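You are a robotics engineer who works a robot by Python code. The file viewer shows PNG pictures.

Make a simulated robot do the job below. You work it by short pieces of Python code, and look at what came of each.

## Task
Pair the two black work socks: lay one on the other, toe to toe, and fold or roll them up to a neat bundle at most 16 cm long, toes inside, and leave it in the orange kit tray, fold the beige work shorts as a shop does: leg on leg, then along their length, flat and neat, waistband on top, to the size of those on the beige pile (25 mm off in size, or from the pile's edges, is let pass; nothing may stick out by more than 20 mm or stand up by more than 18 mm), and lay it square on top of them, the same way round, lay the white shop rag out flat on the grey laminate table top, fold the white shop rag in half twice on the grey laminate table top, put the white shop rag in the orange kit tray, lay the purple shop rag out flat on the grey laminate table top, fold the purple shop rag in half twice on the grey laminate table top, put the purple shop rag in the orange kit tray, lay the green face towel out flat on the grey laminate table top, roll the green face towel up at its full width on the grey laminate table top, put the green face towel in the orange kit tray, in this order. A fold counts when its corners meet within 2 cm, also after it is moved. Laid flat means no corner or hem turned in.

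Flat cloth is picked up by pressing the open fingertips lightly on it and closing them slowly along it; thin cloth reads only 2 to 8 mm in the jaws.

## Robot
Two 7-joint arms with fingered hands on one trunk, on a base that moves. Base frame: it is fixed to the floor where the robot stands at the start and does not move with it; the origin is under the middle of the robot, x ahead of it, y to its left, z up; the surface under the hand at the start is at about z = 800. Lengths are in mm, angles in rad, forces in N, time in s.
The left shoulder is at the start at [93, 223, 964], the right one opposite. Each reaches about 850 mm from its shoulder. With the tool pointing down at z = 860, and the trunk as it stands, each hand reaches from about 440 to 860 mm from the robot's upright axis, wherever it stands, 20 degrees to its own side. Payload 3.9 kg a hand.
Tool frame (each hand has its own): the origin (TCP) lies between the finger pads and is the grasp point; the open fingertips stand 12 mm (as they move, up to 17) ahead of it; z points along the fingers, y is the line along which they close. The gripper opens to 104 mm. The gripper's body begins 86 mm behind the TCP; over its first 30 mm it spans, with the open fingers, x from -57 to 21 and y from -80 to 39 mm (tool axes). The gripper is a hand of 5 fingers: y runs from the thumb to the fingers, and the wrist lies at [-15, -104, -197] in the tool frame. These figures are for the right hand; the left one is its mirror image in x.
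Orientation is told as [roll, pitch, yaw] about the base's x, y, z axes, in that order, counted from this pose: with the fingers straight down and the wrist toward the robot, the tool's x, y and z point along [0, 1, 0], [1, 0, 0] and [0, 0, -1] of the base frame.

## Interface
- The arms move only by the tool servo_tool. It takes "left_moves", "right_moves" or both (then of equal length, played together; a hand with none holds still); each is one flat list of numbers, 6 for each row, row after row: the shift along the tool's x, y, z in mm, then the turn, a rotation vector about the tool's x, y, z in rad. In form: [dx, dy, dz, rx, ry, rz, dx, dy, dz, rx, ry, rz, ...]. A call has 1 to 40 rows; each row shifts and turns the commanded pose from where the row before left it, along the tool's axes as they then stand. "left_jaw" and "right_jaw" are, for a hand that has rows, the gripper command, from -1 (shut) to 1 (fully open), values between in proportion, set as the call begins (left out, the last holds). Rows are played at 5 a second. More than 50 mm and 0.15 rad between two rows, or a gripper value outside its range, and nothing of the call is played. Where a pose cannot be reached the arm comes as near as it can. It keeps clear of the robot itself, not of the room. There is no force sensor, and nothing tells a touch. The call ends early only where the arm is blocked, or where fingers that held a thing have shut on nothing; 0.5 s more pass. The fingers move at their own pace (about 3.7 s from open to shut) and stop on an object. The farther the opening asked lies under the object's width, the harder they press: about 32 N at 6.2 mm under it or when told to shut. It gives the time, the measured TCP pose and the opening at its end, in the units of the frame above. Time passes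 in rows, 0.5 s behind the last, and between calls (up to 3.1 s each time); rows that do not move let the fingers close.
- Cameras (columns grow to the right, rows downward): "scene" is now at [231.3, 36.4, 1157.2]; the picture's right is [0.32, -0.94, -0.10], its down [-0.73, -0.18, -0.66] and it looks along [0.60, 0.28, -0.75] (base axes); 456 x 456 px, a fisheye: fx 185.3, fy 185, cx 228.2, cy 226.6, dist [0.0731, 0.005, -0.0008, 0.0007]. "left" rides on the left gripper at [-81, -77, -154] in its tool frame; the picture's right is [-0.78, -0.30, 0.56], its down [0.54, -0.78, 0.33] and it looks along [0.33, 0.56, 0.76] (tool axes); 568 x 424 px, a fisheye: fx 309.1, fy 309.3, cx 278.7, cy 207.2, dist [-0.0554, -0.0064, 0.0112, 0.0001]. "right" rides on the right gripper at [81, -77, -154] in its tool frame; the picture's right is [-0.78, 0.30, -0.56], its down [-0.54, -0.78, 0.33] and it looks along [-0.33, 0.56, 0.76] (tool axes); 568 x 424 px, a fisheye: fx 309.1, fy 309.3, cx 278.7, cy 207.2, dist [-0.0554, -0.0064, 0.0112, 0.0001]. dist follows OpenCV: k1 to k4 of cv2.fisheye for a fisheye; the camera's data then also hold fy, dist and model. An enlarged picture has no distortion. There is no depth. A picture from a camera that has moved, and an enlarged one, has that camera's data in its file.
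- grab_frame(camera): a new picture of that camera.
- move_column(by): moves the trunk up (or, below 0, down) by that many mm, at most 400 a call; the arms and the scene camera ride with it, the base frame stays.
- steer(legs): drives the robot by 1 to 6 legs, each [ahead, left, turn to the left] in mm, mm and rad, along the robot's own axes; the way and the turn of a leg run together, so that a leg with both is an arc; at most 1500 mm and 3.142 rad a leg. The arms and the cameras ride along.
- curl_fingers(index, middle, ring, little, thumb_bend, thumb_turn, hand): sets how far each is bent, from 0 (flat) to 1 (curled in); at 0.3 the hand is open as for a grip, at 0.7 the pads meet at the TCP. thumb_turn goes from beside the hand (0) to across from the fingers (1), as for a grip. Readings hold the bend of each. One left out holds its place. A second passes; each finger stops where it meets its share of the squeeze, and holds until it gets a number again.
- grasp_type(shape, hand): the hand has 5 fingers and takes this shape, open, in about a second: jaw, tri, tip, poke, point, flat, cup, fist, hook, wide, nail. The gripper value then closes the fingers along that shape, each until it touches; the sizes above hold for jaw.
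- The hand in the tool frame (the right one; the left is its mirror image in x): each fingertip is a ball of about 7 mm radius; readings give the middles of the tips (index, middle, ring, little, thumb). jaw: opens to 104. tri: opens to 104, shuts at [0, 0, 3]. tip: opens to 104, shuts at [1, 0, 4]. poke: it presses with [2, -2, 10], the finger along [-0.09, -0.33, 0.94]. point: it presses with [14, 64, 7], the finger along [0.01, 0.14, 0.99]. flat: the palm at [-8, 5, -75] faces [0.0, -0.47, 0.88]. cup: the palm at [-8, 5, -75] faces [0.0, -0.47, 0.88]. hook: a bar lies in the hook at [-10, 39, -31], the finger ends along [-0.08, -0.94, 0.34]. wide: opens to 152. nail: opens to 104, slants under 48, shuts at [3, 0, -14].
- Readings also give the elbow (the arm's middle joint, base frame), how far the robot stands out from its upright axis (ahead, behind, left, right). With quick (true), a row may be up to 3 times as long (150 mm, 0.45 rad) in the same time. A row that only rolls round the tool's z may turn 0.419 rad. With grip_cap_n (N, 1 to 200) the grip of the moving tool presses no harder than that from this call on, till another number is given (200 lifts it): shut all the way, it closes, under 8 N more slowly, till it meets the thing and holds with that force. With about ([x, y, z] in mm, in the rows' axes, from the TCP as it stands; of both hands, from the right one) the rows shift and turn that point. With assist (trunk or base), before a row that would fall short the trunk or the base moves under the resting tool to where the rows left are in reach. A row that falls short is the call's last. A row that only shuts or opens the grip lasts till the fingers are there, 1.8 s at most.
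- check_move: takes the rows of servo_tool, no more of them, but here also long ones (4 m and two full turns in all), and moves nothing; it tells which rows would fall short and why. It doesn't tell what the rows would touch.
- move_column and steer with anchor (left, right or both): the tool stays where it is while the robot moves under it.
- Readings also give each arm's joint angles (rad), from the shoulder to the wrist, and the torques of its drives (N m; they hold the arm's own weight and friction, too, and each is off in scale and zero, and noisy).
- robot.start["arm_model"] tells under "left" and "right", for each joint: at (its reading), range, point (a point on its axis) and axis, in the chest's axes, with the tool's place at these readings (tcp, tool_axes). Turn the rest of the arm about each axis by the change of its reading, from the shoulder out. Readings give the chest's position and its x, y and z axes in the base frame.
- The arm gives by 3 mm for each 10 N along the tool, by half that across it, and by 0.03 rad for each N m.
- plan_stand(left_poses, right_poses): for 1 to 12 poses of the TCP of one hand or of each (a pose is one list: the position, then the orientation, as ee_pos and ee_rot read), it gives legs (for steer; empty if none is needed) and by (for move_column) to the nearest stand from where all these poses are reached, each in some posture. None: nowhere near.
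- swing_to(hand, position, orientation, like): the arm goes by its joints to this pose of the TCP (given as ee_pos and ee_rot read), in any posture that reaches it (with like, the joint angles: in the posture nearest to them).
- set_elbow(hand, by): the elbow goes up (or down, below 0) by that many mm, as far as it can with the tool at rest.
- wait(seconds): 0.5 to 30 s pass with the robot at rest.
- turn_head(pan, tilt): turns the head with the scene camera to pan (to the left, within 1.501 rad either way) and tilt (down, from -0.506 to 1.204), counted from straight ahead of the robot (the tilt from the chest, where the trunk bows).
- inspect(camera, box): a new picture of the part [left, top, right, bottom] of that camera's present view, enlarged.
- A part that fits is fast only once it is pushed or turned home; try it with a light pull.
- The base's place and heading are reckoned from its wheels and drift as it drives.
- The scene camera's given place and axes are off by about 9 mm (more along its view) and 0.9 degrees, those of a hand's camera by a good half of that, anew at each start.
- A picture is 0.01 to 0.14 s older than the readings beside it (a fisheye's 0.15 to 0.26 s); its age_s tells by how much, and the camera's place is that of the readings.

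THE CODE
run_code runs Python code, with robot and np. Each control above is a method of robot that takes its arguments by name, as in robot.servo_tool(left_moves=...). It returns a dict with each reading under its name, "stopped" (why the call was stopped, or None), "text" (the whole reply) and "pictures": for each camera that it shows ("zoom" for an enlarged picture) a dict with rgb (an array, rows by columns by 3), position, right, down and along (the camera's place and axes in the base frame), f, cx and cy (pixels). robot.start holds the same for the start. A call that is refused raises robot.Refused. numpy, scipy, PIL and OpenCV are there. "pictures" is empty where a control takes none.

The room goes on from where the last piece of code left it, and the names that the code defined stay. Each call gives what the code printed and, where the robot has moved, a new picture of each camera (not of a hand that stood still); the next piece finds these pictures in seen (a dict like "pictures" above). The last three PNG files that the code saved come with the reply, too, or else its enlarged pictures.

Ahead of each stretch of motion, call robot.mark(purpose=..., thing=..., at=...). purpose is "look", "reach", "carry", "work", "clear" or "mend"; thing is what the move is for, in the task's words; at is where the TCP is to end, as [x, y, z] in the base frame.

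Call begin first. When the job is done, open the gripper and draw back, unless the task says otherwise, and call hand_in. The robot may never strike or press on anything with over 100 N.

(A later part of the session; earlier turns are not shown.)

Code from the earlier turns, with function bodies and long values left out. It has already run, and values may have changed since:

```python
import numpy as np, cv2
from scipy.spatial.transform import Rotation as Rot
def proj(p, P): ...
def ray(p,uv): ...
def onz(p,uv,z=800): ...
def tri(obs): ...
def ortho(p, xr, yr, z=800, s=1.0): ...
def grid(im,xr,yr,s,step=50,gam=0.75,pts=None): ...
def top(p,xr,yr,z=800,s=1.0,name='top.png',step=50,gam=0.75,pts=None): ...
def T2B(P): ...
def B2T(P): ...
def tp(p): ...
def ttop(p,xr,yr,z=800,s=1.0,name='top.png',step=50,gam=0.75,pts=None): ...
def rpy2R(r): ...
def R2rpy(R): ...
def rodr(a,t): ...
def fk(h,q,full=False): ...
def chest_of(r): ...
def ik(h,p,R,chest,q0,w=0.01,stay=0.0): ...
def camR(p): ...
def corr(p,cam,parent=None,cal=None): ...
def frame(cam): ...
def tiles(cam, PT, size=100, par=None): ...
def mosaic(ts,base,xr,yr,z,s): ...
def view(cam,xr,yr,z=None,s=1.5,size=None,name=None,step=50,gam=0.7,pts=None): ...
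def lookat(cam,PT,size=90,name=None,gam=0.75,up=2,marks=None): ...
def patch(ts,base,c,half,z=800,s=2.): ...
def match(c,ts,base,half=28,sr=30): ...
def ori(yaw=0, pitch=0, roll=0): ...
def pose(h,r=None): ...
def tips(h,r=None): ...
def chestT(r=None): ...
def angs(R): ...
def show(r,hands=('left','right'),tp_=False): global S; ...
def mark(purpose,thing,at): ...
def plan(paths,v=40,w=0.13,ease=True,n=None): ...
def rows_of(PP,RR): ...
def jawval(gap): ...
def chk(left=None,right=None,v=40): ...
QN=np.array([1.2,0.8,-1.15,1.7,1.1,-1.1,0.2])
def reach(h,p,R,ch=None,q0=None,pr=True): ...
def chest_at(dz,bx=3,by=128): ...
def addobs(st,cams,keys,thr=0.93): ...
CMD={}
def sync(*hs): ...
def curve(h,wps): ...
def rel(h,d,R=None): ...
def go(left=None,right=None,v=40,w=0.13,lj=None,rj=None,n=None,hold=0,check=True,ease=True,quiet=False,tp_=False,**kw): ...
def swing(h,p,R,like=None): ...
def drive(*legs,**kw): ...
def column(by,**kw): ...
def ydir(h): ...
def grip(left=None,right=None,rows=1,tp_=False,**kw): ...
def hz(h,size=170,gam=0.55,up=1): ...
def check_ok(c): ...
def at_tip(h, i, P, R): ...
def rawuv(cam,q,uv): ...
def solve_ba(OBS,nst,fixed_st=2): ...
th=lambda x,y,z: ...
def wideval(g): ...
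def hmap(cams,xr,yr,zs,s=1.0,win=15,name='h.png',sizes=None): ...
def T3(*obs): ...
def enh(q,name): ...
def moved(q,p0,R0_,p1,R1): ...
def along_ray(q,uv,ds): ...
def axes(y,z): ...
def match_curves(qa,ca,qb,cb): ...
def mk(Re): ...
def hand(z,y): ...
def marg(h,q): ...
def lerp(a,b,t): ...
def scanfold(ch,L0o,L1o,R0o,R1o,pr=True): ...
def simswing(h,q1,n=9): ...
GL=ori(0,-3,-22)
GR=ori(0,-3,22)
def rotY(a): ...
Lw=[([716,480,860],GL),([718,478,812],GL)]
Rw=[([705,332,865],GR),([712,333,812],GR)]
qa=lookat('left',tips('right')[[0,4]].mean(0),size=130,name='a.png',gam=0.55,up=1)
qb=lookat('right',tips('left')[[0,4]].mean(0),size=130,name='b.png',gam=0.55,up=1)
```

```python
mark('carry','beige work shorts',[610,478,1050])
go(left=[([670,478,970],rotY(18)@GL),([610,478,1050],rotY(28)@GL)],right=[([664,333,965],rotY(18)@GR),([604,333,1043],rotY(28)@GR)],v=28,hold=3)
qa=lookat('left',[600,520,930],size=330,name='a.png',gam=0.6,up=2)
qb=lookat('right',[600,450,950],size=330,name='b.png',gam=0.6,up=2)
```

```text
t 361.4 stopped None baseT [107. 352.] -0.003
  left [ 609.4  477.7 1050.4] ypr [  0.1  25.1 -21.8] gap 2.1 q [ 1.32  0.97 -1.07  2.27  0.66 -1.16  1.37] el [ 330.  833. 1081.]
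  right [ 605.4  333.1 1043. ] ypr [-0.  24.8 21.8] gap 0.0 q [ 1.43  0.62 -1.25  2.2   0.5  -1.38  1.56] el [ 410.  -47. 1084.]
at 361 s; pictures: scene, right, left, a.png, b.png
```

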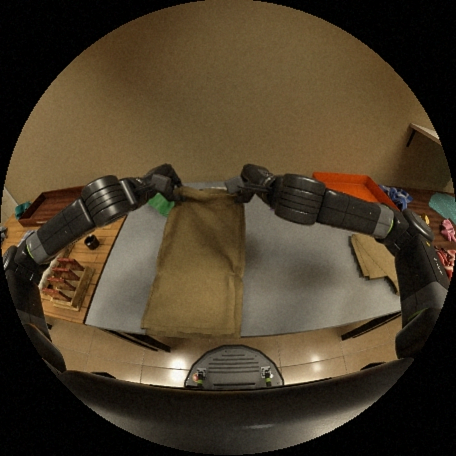

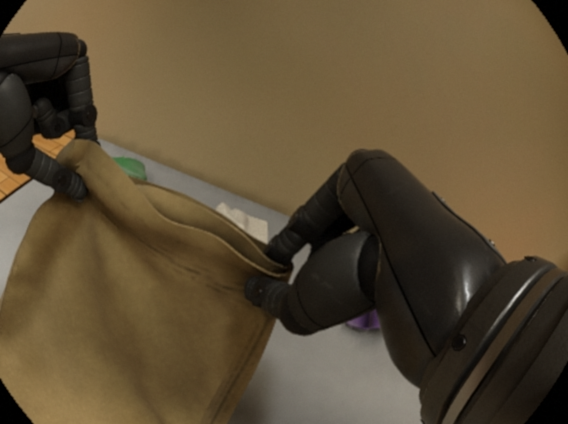

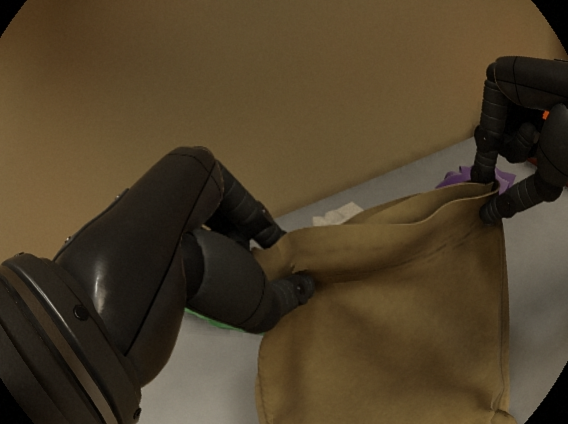

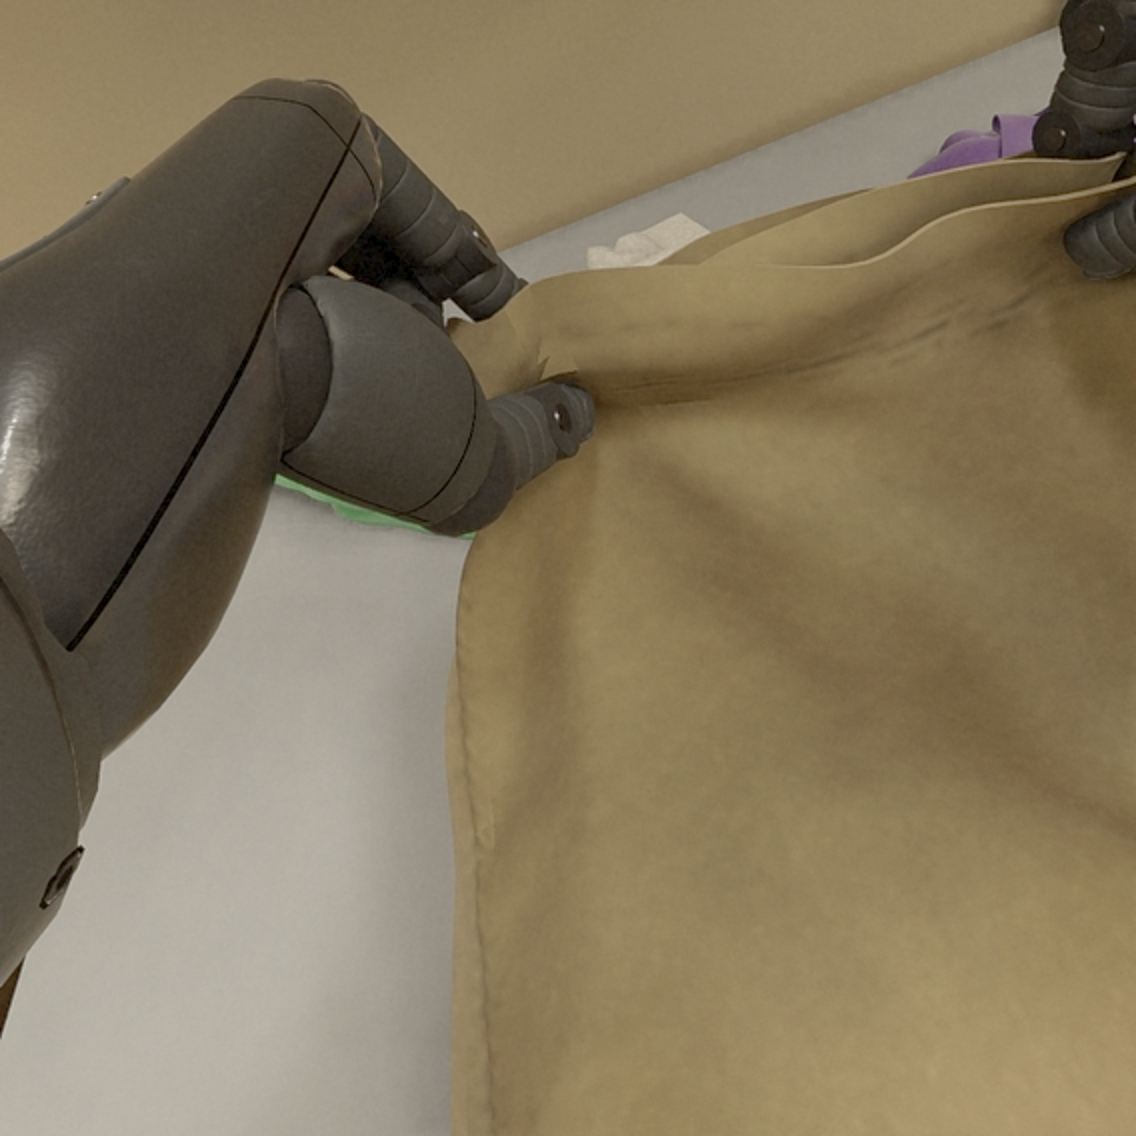

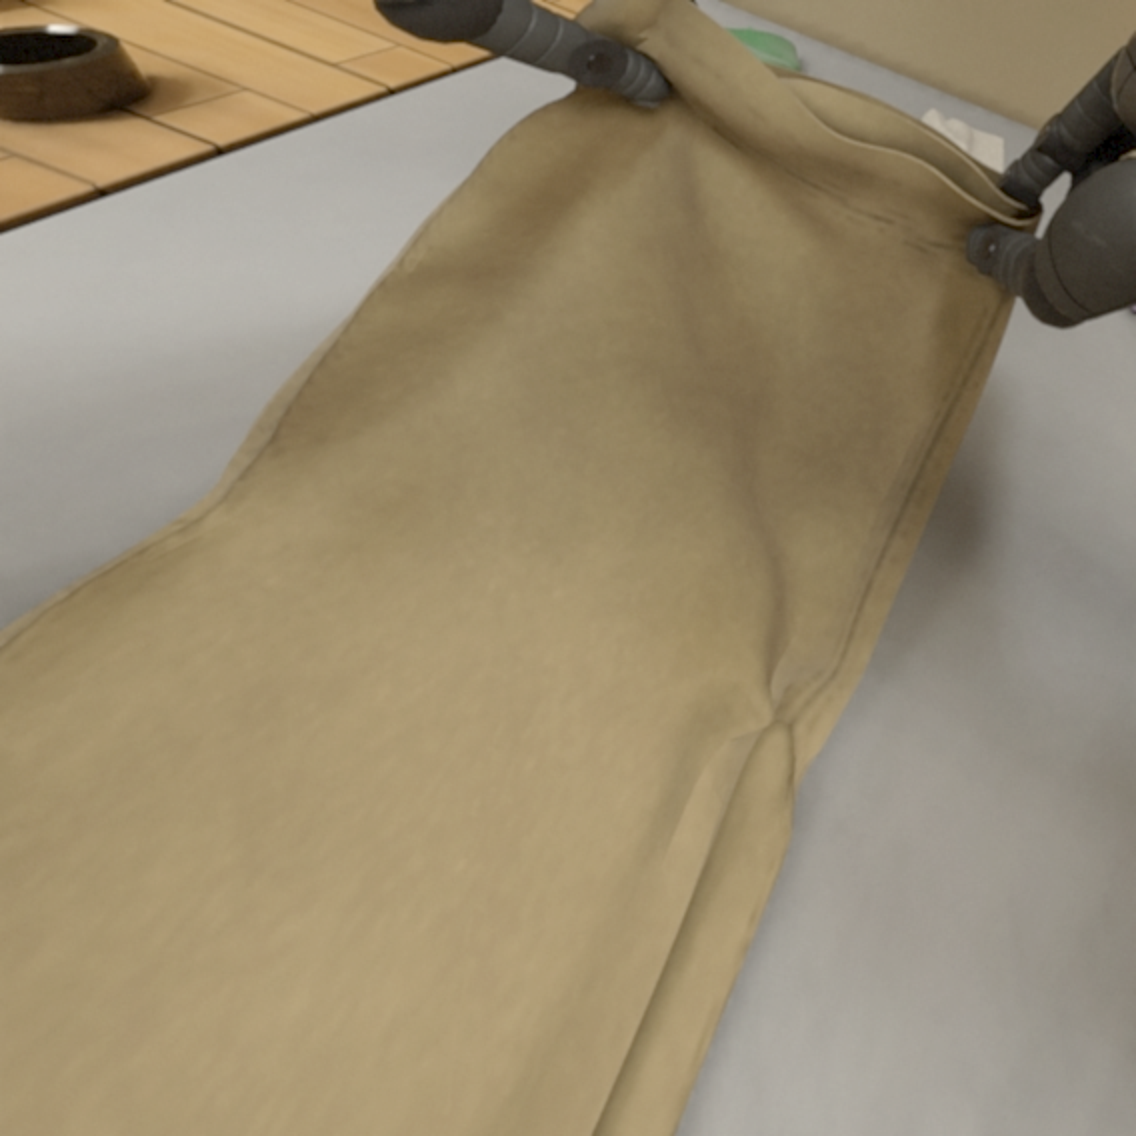

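```python
Lw=[([605,478,1180],rotY(40)@GL),([605,478,1318],rotY(50)@GL)]; Rw=[([599,333,1170],rotY(40)@GR),([599,333,1303],rotY(50)@GR)]
print(chk(left=Lw,right=Rw)['text'][:300])
mark('carry','beige work shorts',[605,478,1318])
go(left=Lw,right=Rw,v=28,hold=4)
qa=lookat('scene',[600,430,1020],size=200,name='a.png',gam=0.7,up=2)
qb=lookat('left',[600,480,900],size=260,name='b.png',gam=0.6,up=2)
```

```text
every row is in reach
left fingertips at the last pose, as now bent (base frame): [[405.0, 651.0, 1318.0], [357.0, 670.0, 1352.0], [349.0, 685.0, 1351.0], [345.0, 697.0, 1350.0], [395.0, 649.0, 1305.0]]
right fingertips at the last pose, as now bent (base frame): [[447.0, 522.0, 1299.0], [425.0, 478
t 365.2 stopped None baseT [107. 352.] -0.003
  left [ 603.5  477.2 1319.5] ypr [ -0.   47.1 -21.8] gap 2.1 q [ 1.79  0.82 -0.86  2.1   0.85 -1.31  1.16] el [ 368.  803. 1182.]
  right [ 601.1  333.3 1303. ] ypr [ 0.1 46.7 21.6] gap 0.0 q [ 1.86  0.52 -1.03  2.06  0.66 -1.46  1.36] el [ 419.  -23. 1209.]
at 366 s; pictures: scene, right, left, a.png, b.png
```

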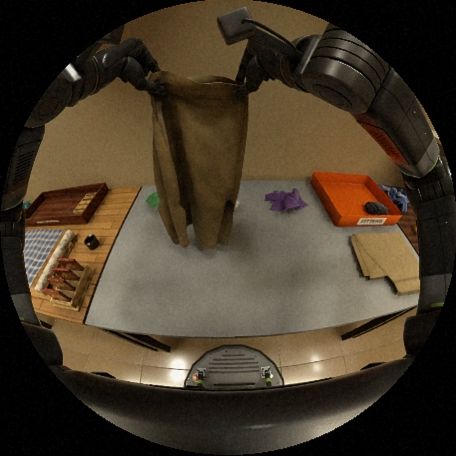

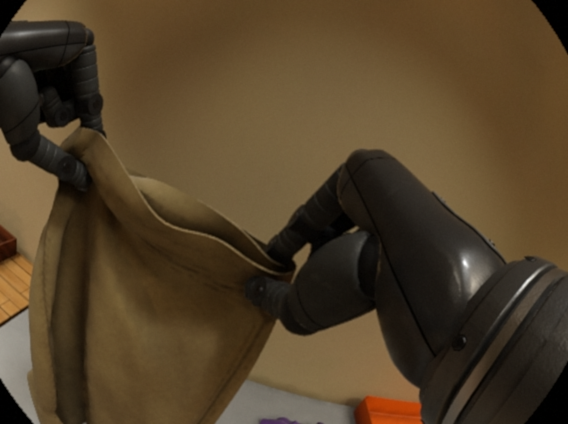

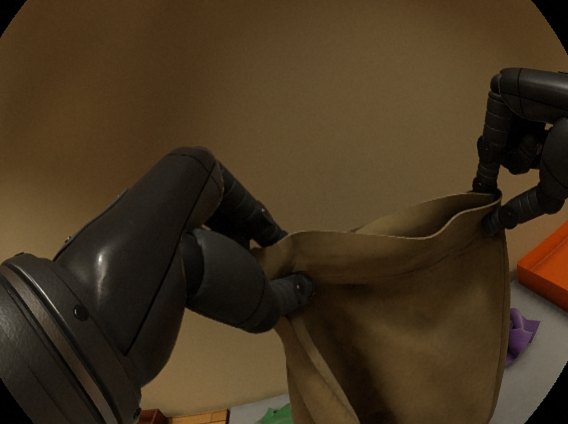

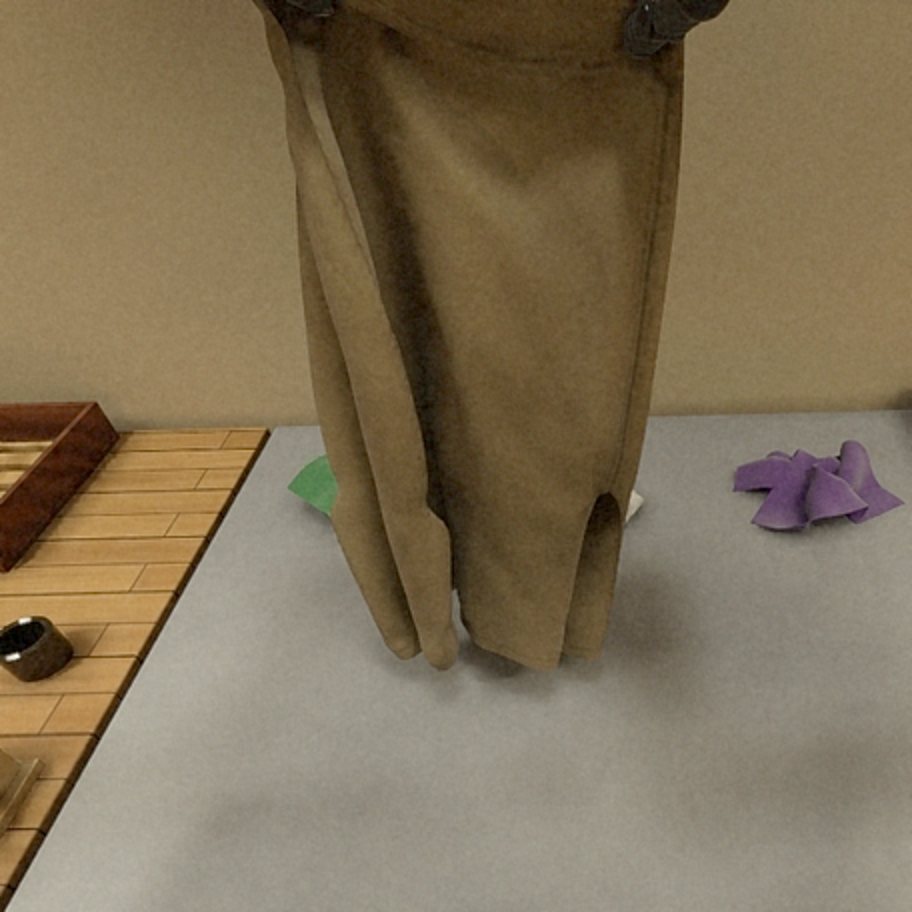

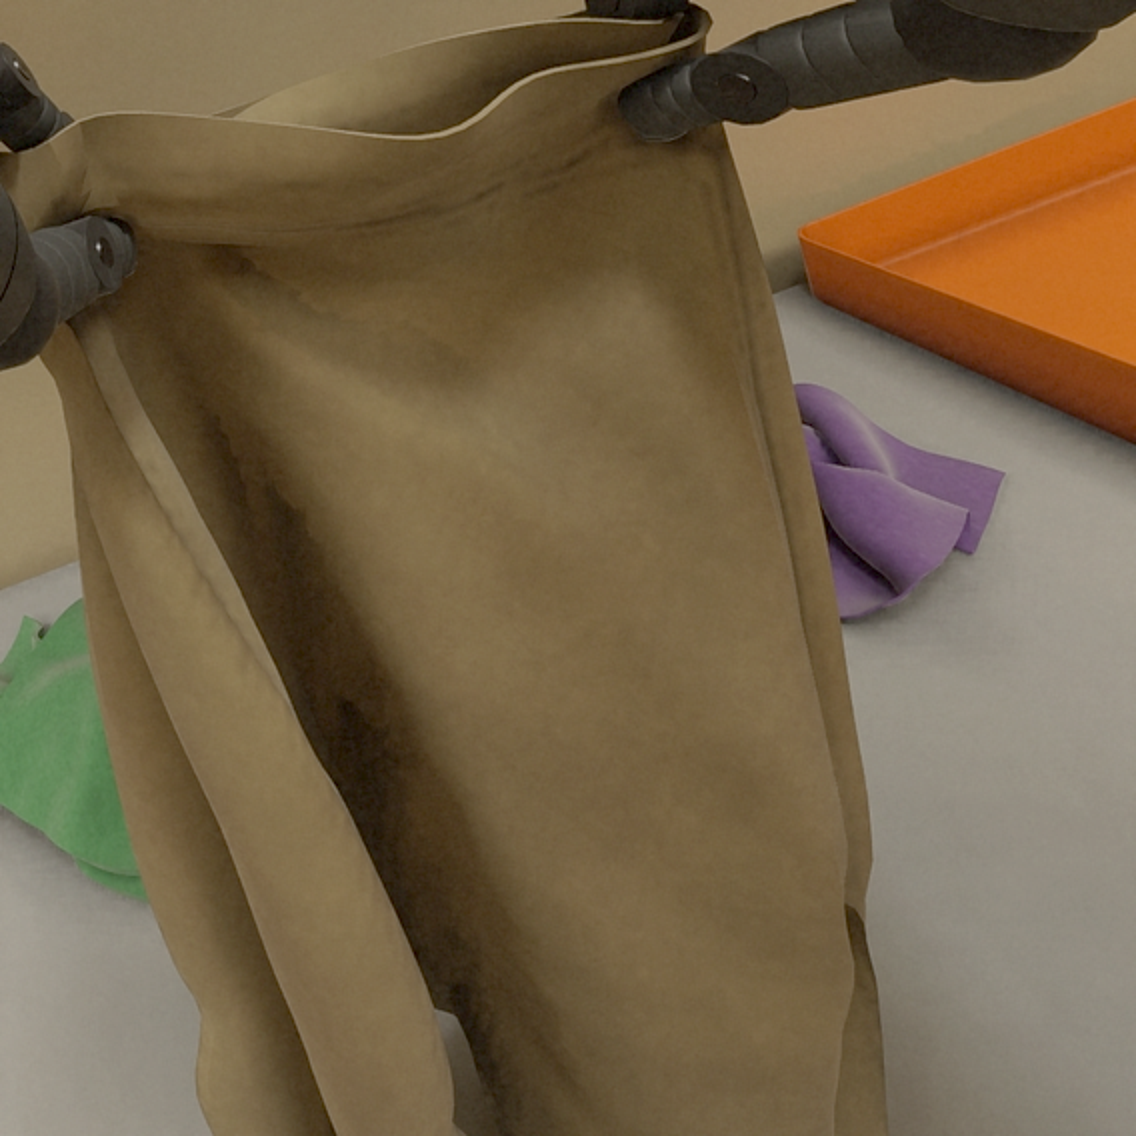

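```python
def rotX(a): return Rot.from_euler('x',a,degrees=True).as_matrix()
def hold2(mid,tilt,rot,sp=147.,yaw=0):
    # mid: midpoint of the two TCPs; tilt: left higher (deg); rot: hands' turn about the waistband
    M=Rot.from_euler('z',yaw,degrees=True).as_matrix()@rotX(tilt); d=M@np.array([0,sp/2,0.]); mid=np.array(mid,float)
    return (mid+d,M@rotY(rot)@GL),(mid-d,M@rotY(rot)@GR)
L,R_=hold2([602,405,1315],17,50,148)
print(L[0],R_[0])
mark('carry','beige work shorts',L[0])
go(left=[L],right=[R_],v=15,w=0.06,hold=5)
qa=lookat('scene',[600,430,1020],size=200,name='a.png',gam=0.7,up=2)
qb=lookat('left',[600,480,900],size=260,name='b.png',gam=0.6,up=2)
```

```text
[ 602.    475.77 1336.64] [ 602.    334.23 1293.36]
t 368.9 stopped None baseT [107. 352.] -0.003
  left [ 600.4  474.4 1337.6] ypr [-17.4  44.5   2.3] gap 2.1 q [ 1.94  0.74 -0.93  1.99  0.95 -1.42  0.88] el [ 374.  783. 1222.]
  right [ 604.1  334.7 1292.9] ypr [-17.1  44.1  45.7] gap 0.0 q [ 1.72  0.55 -0.99  2.14  0.48 -1.42  1.64] el [ 423.  -28. 1169.]
at 370 s; pictures: scene, right, left, a.png, b.png
```

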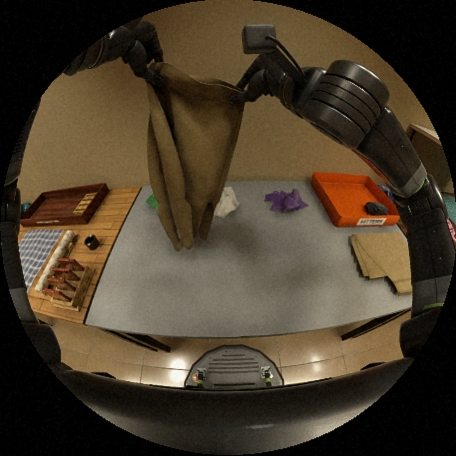

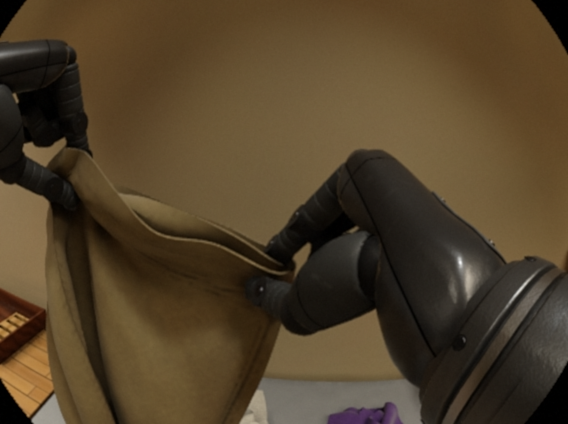

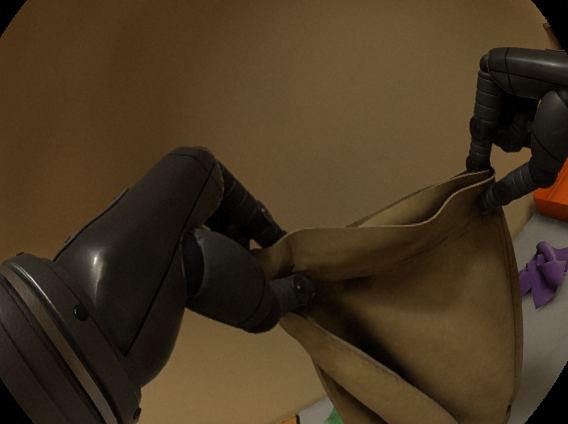

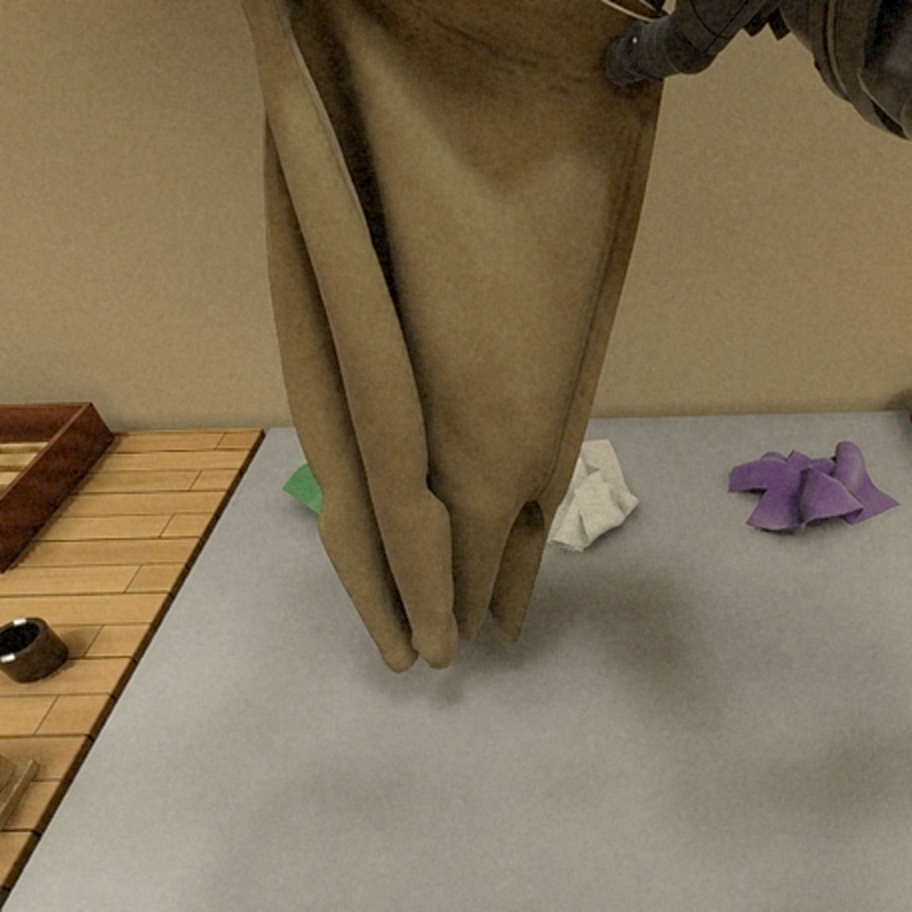

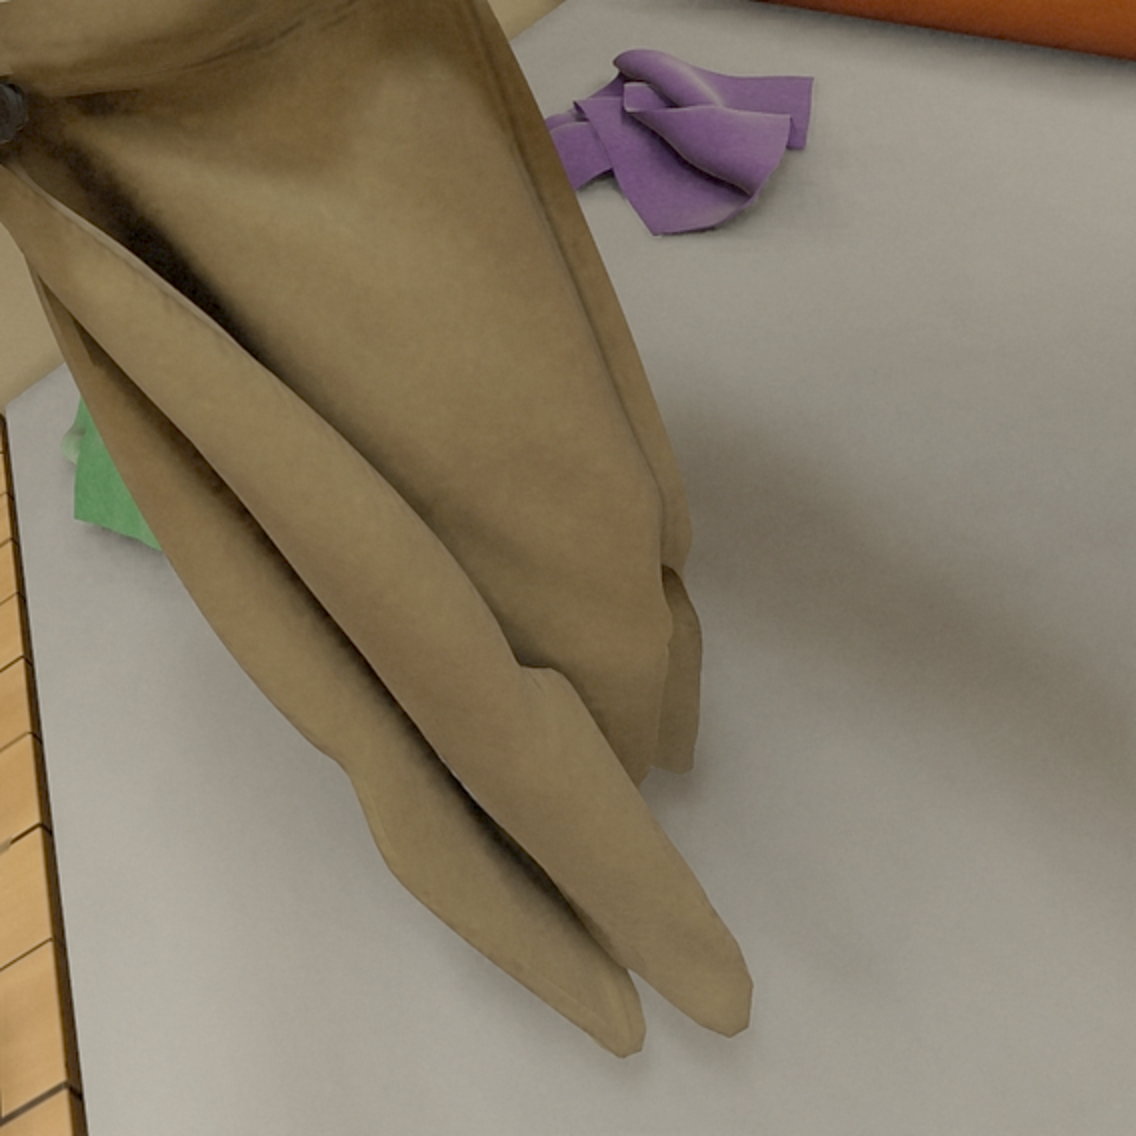

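```python
L,R_=hold2([602,405,1315],-12,50,148)
print(L[0],R_[0])
mark('mend','beige work shorts',L[0])
go(left=[L],right=[R_],v=15,w=0.08,hold=5)
qa=lookat('scene',[600,400,1020],size=200,name='a.png',gam=0.7,up=2)
qb=lookat('right',[600,420,900],size=300,name='b.png',gam=0.6,up=2)
```

```text
[ 602.    477.38 1299.61] [ 602.    332.62 1330.39]
t 373.0 stopped None baseT [107. 352.] -0.003
  left [ 600.   476.5 1300.9] ypr [ 12.5  45.8 -39.1] gap 2.0 q [ 1.67  0.88 -0.84  2.2   0.74 -1.24  1.41] el [ 358.  816. 1154.]
  right [ 604.6  333.8 1329.7] ypr [12.4 45.4  4.8] gap 0.0 q [ 2.    0.48 -1.07  1.93  0.79 -1.47  1.14] el [ 413.  -10. 1249.]
    left stands off its aim by [-2.  -0.8  1.3]
    right stands off its aim by [ 2.6  1.2 -0.7]
at 374 s; pictures: scene, right, left, a.png, b.png
```

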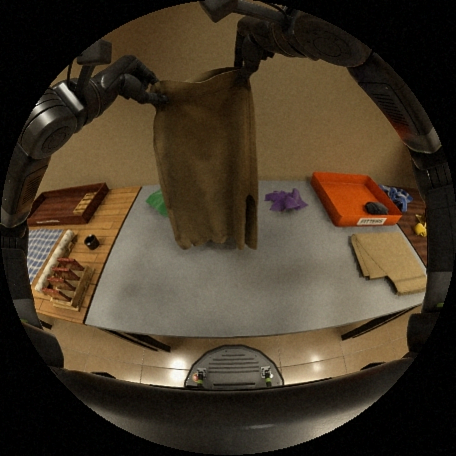

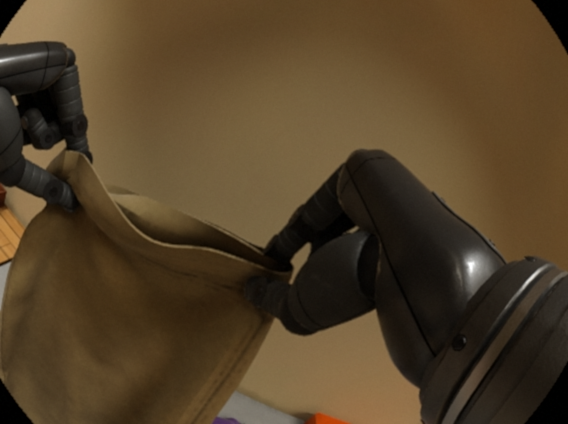

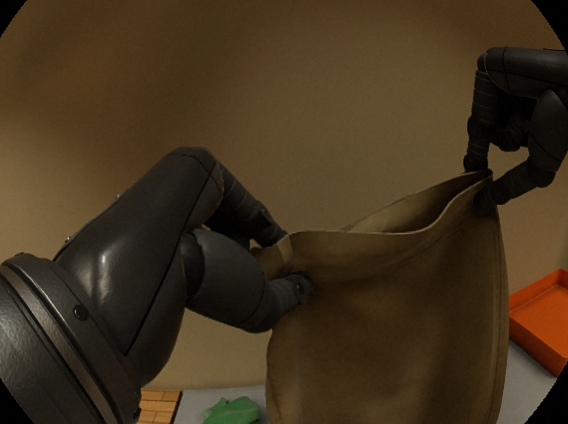

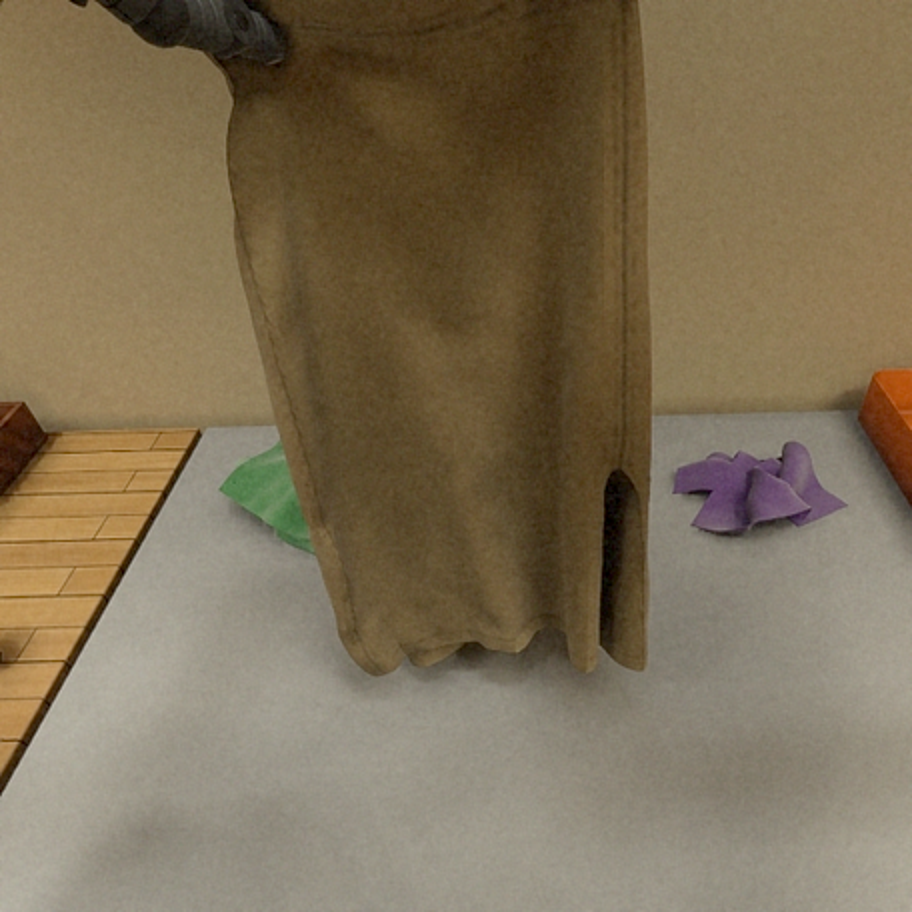

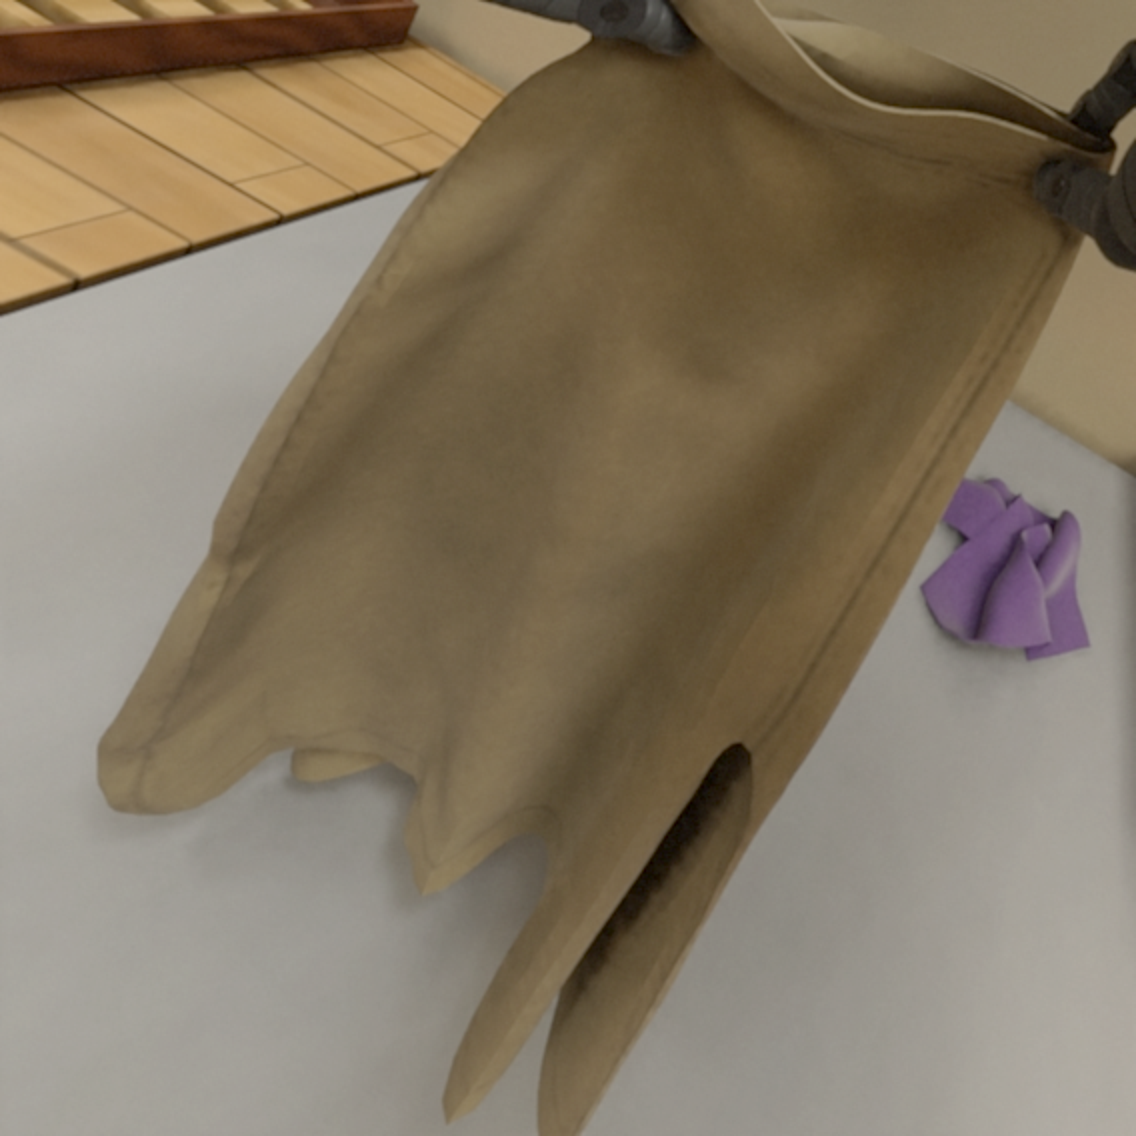

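```python
T3((qa,(588,672)),(qb,(450,1120))); T3((qa,(378,675)),(qb,(125,810))); T3((qa,(520,652)),(qb,(425,893))); T3((qa,(620,470)),(qb,(738,745)))
L,R_=hold2([602,405,1315],-7,50,149)
mark('carry','beige work shorts',L[0])
go(left=[L],right=[R_],v=8,w=0.04,hold=5)
qa=lookat('scene',[600,400,920],size=130,name='a.png',gam=0.7,up=2)
qb=lookat('right',[600,420,860],size=260,name='b.png',gam=0.6,up=2)
qc=lookat('left',[600,420,860],size=260,name='c.png',gam=0.6,up=2)
```

```text
[536.6 323.4 892.5] [0.3 0.3]
[570.4 507.7 848.5] [2.6 2.6]
[576.1 380.9 869.6] [2.2 2.2]
[ 563.1  310.2 1071.6] [2.4 2.4]
t 376.4 stopped None baseT [107. 352.] -0.003
  left [ 600.3  477.4 1307. ] ypr [  7.3  46.6 -31.9] gap 2.1 q [ 1.72  0.86 -0.85  2.16  0.79 -1.26  1.31] el [ 360.  813. 1166.]
  right [ 604.5  331.7 1323.6] ypr [ 7.4 46.5 11.8] gap 0.0 q [ 1.95  0.5  -1.05  1.98  0.74 -1.45  1.23] el [ 414.  -17. 1235.]
    left stands off its aim by [-1.7 -1.6  1.1]
    right stands off its aim by [ 2.5  0.7 -0.5]
at 377 s; pictures: scene, right, left, a.png, b.png, c.png
```

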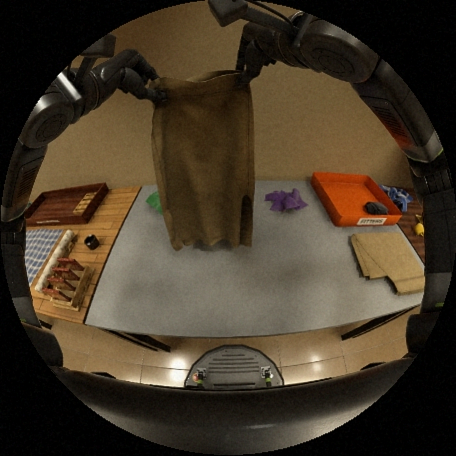

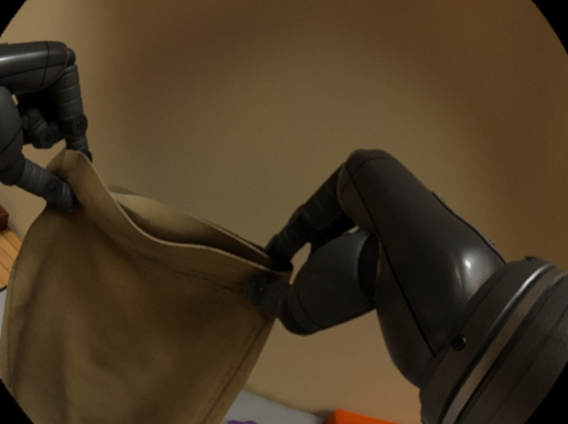

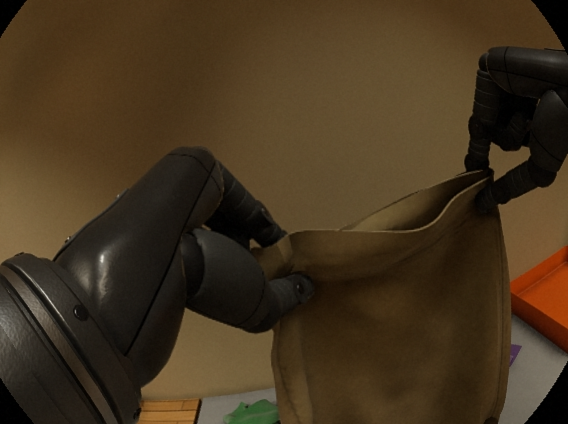

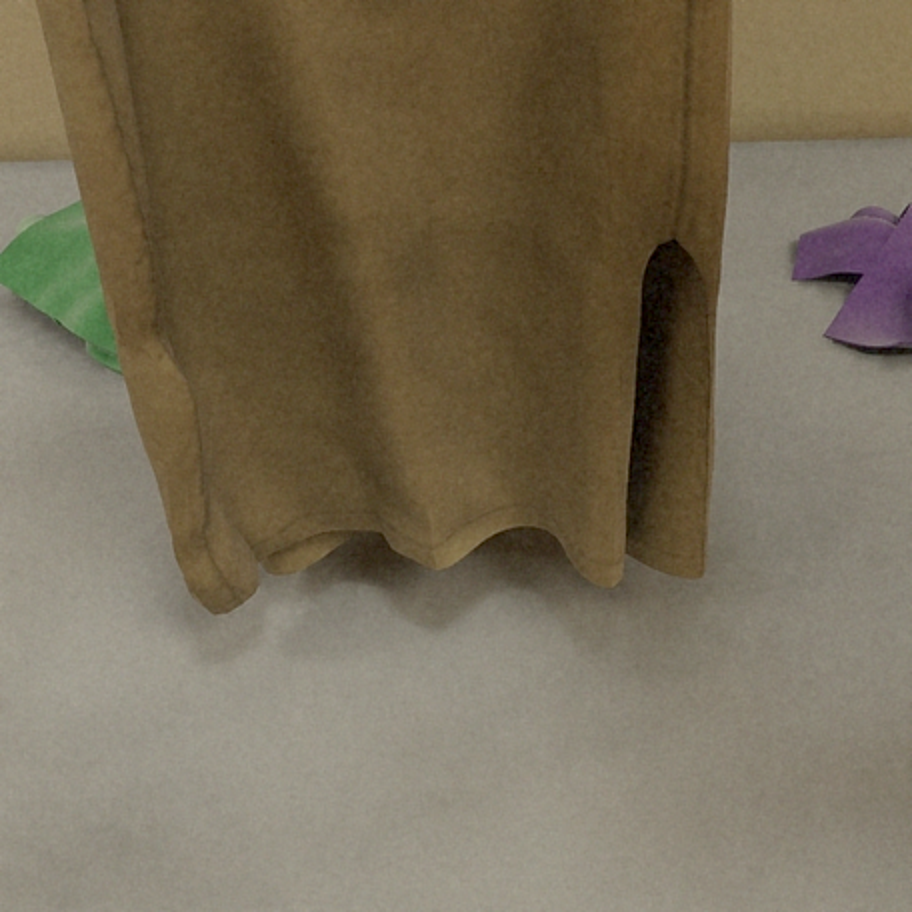

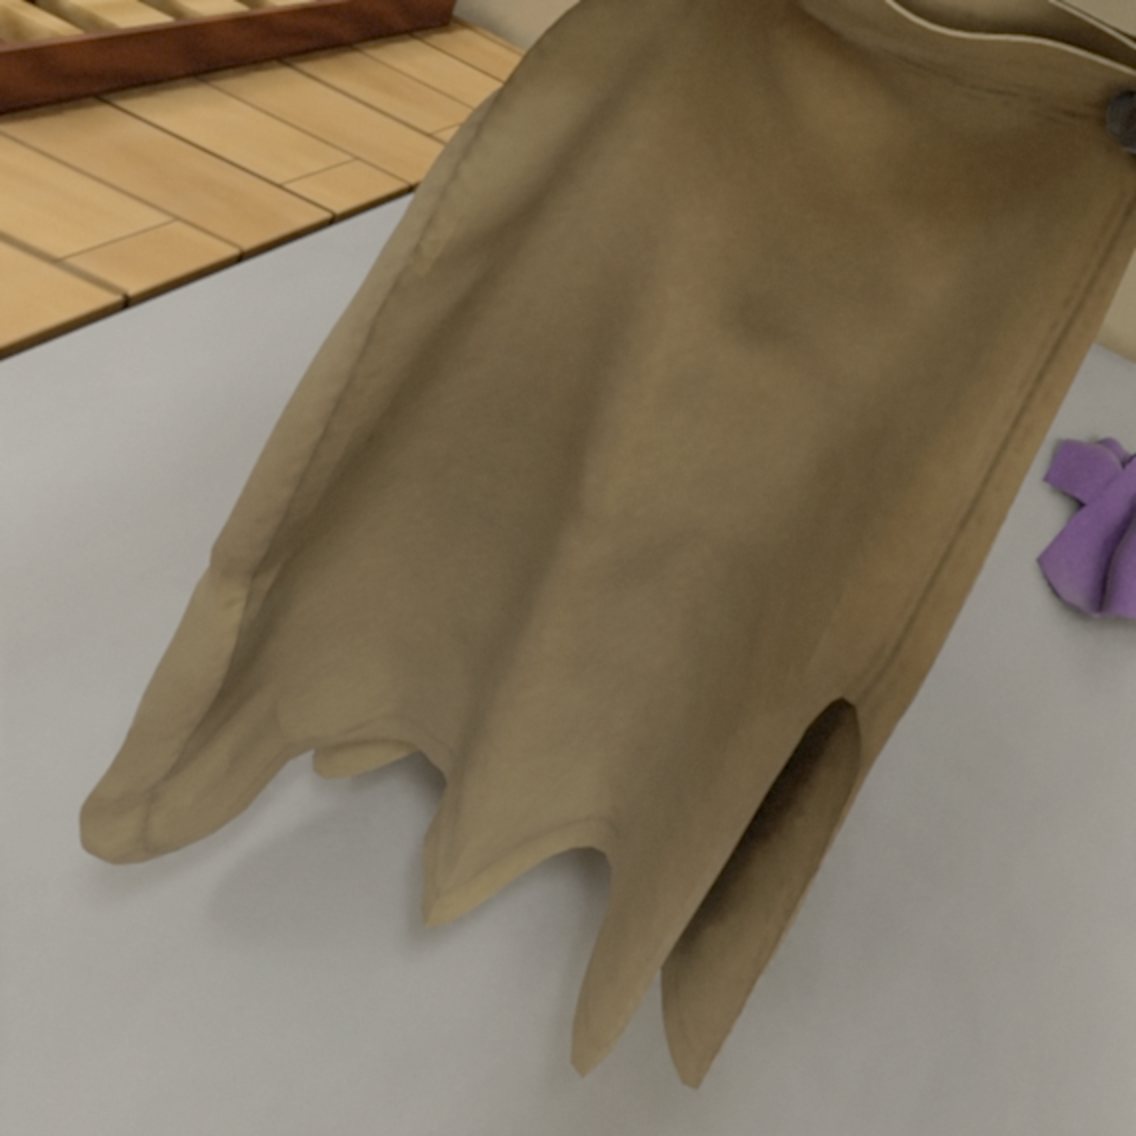

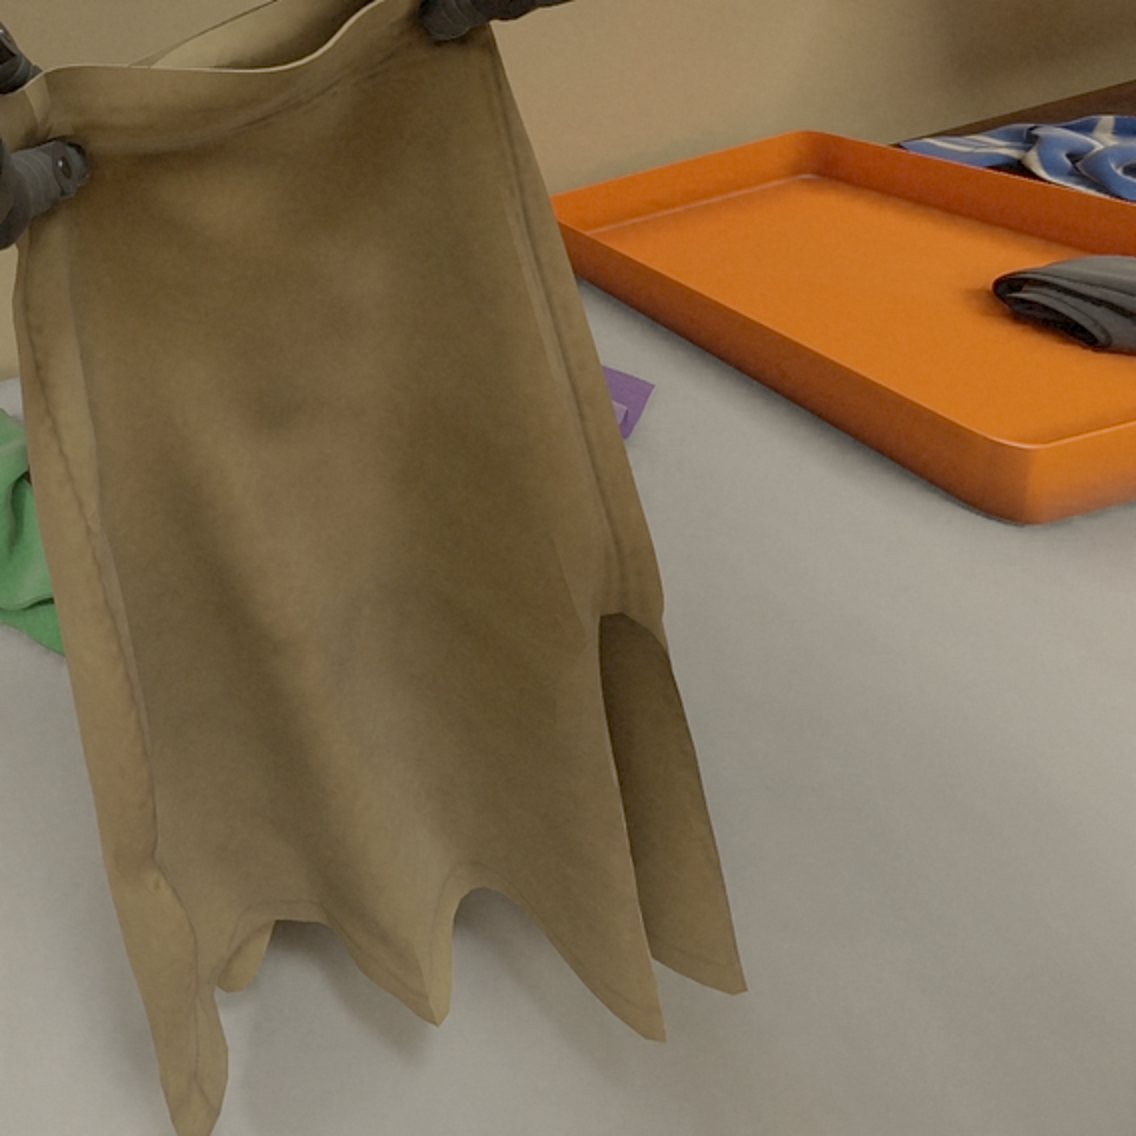

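```python
T3((qa,(280,574)),(qb,(330,778)),(qc,(232,992))); T3((qa,(220,613)),(qb,(115,862))); T3((qa,(610,587)),(qb,(583,1076)),(qc,(664,1040))); T3((qa,(702,577)),(qb,(696,1087)),(qc,(746,992)))
def hold3(mid,tau,beta,rot,sp=148.):
    b=np.radians(beta); n=np.array([np.sin(b),0,-np.cos(b)]); M=Rot.from_rotvec(n*np.radians(tau)).as_matrix(); d=M@np.array([0,sp/2,0.]); mid=np.array(mid,float)
    return (mid+d,M@rotY(rot)@GL),(mid-d,M@rotY(rot)@GR)
print(hold3([0,0,0],-7,90,50)[0][0],hold3([0,0,0],2.4,0,0)[0][0])
for bx in(-100,-130,-160):
    ch=chest_at(150,bx,42); o=[]
    for mid,tau,beta,rot in [([270,42,1150],-9,90,50),([270,42,1000],-9,90,50),([285,42,915],-9,80,50),([285,42,915],-9,80,30),([450,42,930],-5,45,25),([675,42,1020],2,70,30),([385,42,835],2,180,50)]:
        L,R_=hold3(mid,tau,beta,rot)
        q,e,_,_=ik('left',*L,ch,QN); q2,e2,_,_=ik('right',*R_,ch,QN); o.append(f'[{e:.0f}/{marg("left",q):.2f} {e2:.0f}/{marg("right",q2):.2f}]')
    print(bx,' '.join(o))
```

```text
[597.9 504.4 831.7] [2.7 4.6 2.5]
[560.5 529.8 853.7] [3. 3.]
[551.4 335.5 879.3] [1.  1.4 0.8]
[557.4 292.9 876.9] [0.9 1.  1.7]
[-0.   73.45 -9.02] [ 3.1  73.94  0.  ]
-100 [79/0.03 49/0.03] [46/0.03 72/0.03] [0/0.08 15/0.03] [15/0.03 26/0.03] [0/0.46 0/0.52] [0/0.72 0/0.72] [0/0.46 0/0.48]
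-130 [58/0.03 33/0.03] [28/0.03 49/0.03] [0/0.14 0/0.05] [0/0.06 0/0.03] [0/0.58 0/0.64] [0/0.61 0/0.63] [0/0.54 0/0.57]
-160 [33/0.03 14/0.03] [7/0.03 23/0.03] [0/0.21 0/0.13] [0/0.14 0/0.12] [0/0.70 0/0.76] [2/0.13 0/0.23] [0/0.63 0/0.66]
at 377 s; pictures: none, as the robot has not moved
```

```python
mark('carry','beige work shorts',[272,143,915])
drive([-335,-282,0])
m0=(CMD['left'][0]+CMD['right'][0])/2; print(m0)
W=[hold3([268,100,1150],-9,90,50),hold3([272,70,920],-9,90,38)]
go(left=[w[0] for w in W],right=[w[1] for w in W],v=32,hold=4)
qa=lookat('scene',[290,70,720],size=150,name='a.png',gam=0.7,up=2)
```

```text
t 380.6 stopped None baseT [-228.   64.] -0.001
  left [ 264.9  192.2 1307.6] ypr [  7.3  46.7 -31.9] gap 2.1 q [ 1.72  0.86 -0.85  2.16  0.79 -1.26  1.31] el [  25.  527. 1166.]
  right [ 268.8   46.1 1324.2] ypr [ 7.4 46.4 11.7] gap 0.0 q [ 1.95  0.5  -1.05  1.97  0.75 -1.46  1.23] el [  79. -301. 1235.]
[ 266.83  119.12 1315.9 ]
t 385.1 stopped None baseT [-228.   64.] -0.001
  left [272.7 143.2 907.8] ypr [  6.3  34.7 -33.1] gap 2.2 q [ 0.78  0.84 -1.16  2.19 -0.26 -0.9   1.77] el [-40. 520. 965.]
  right [272.4  -2.2 931.5] ypr [ 6.2 34.6 11.3] gap 0.0 q [ 1.2   0.78 -1.47  2.24 -0.04 -1.19  1.59] el [  25. -374. 1030.]
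at 385 s; pictures: scene, right, left, a.png
```

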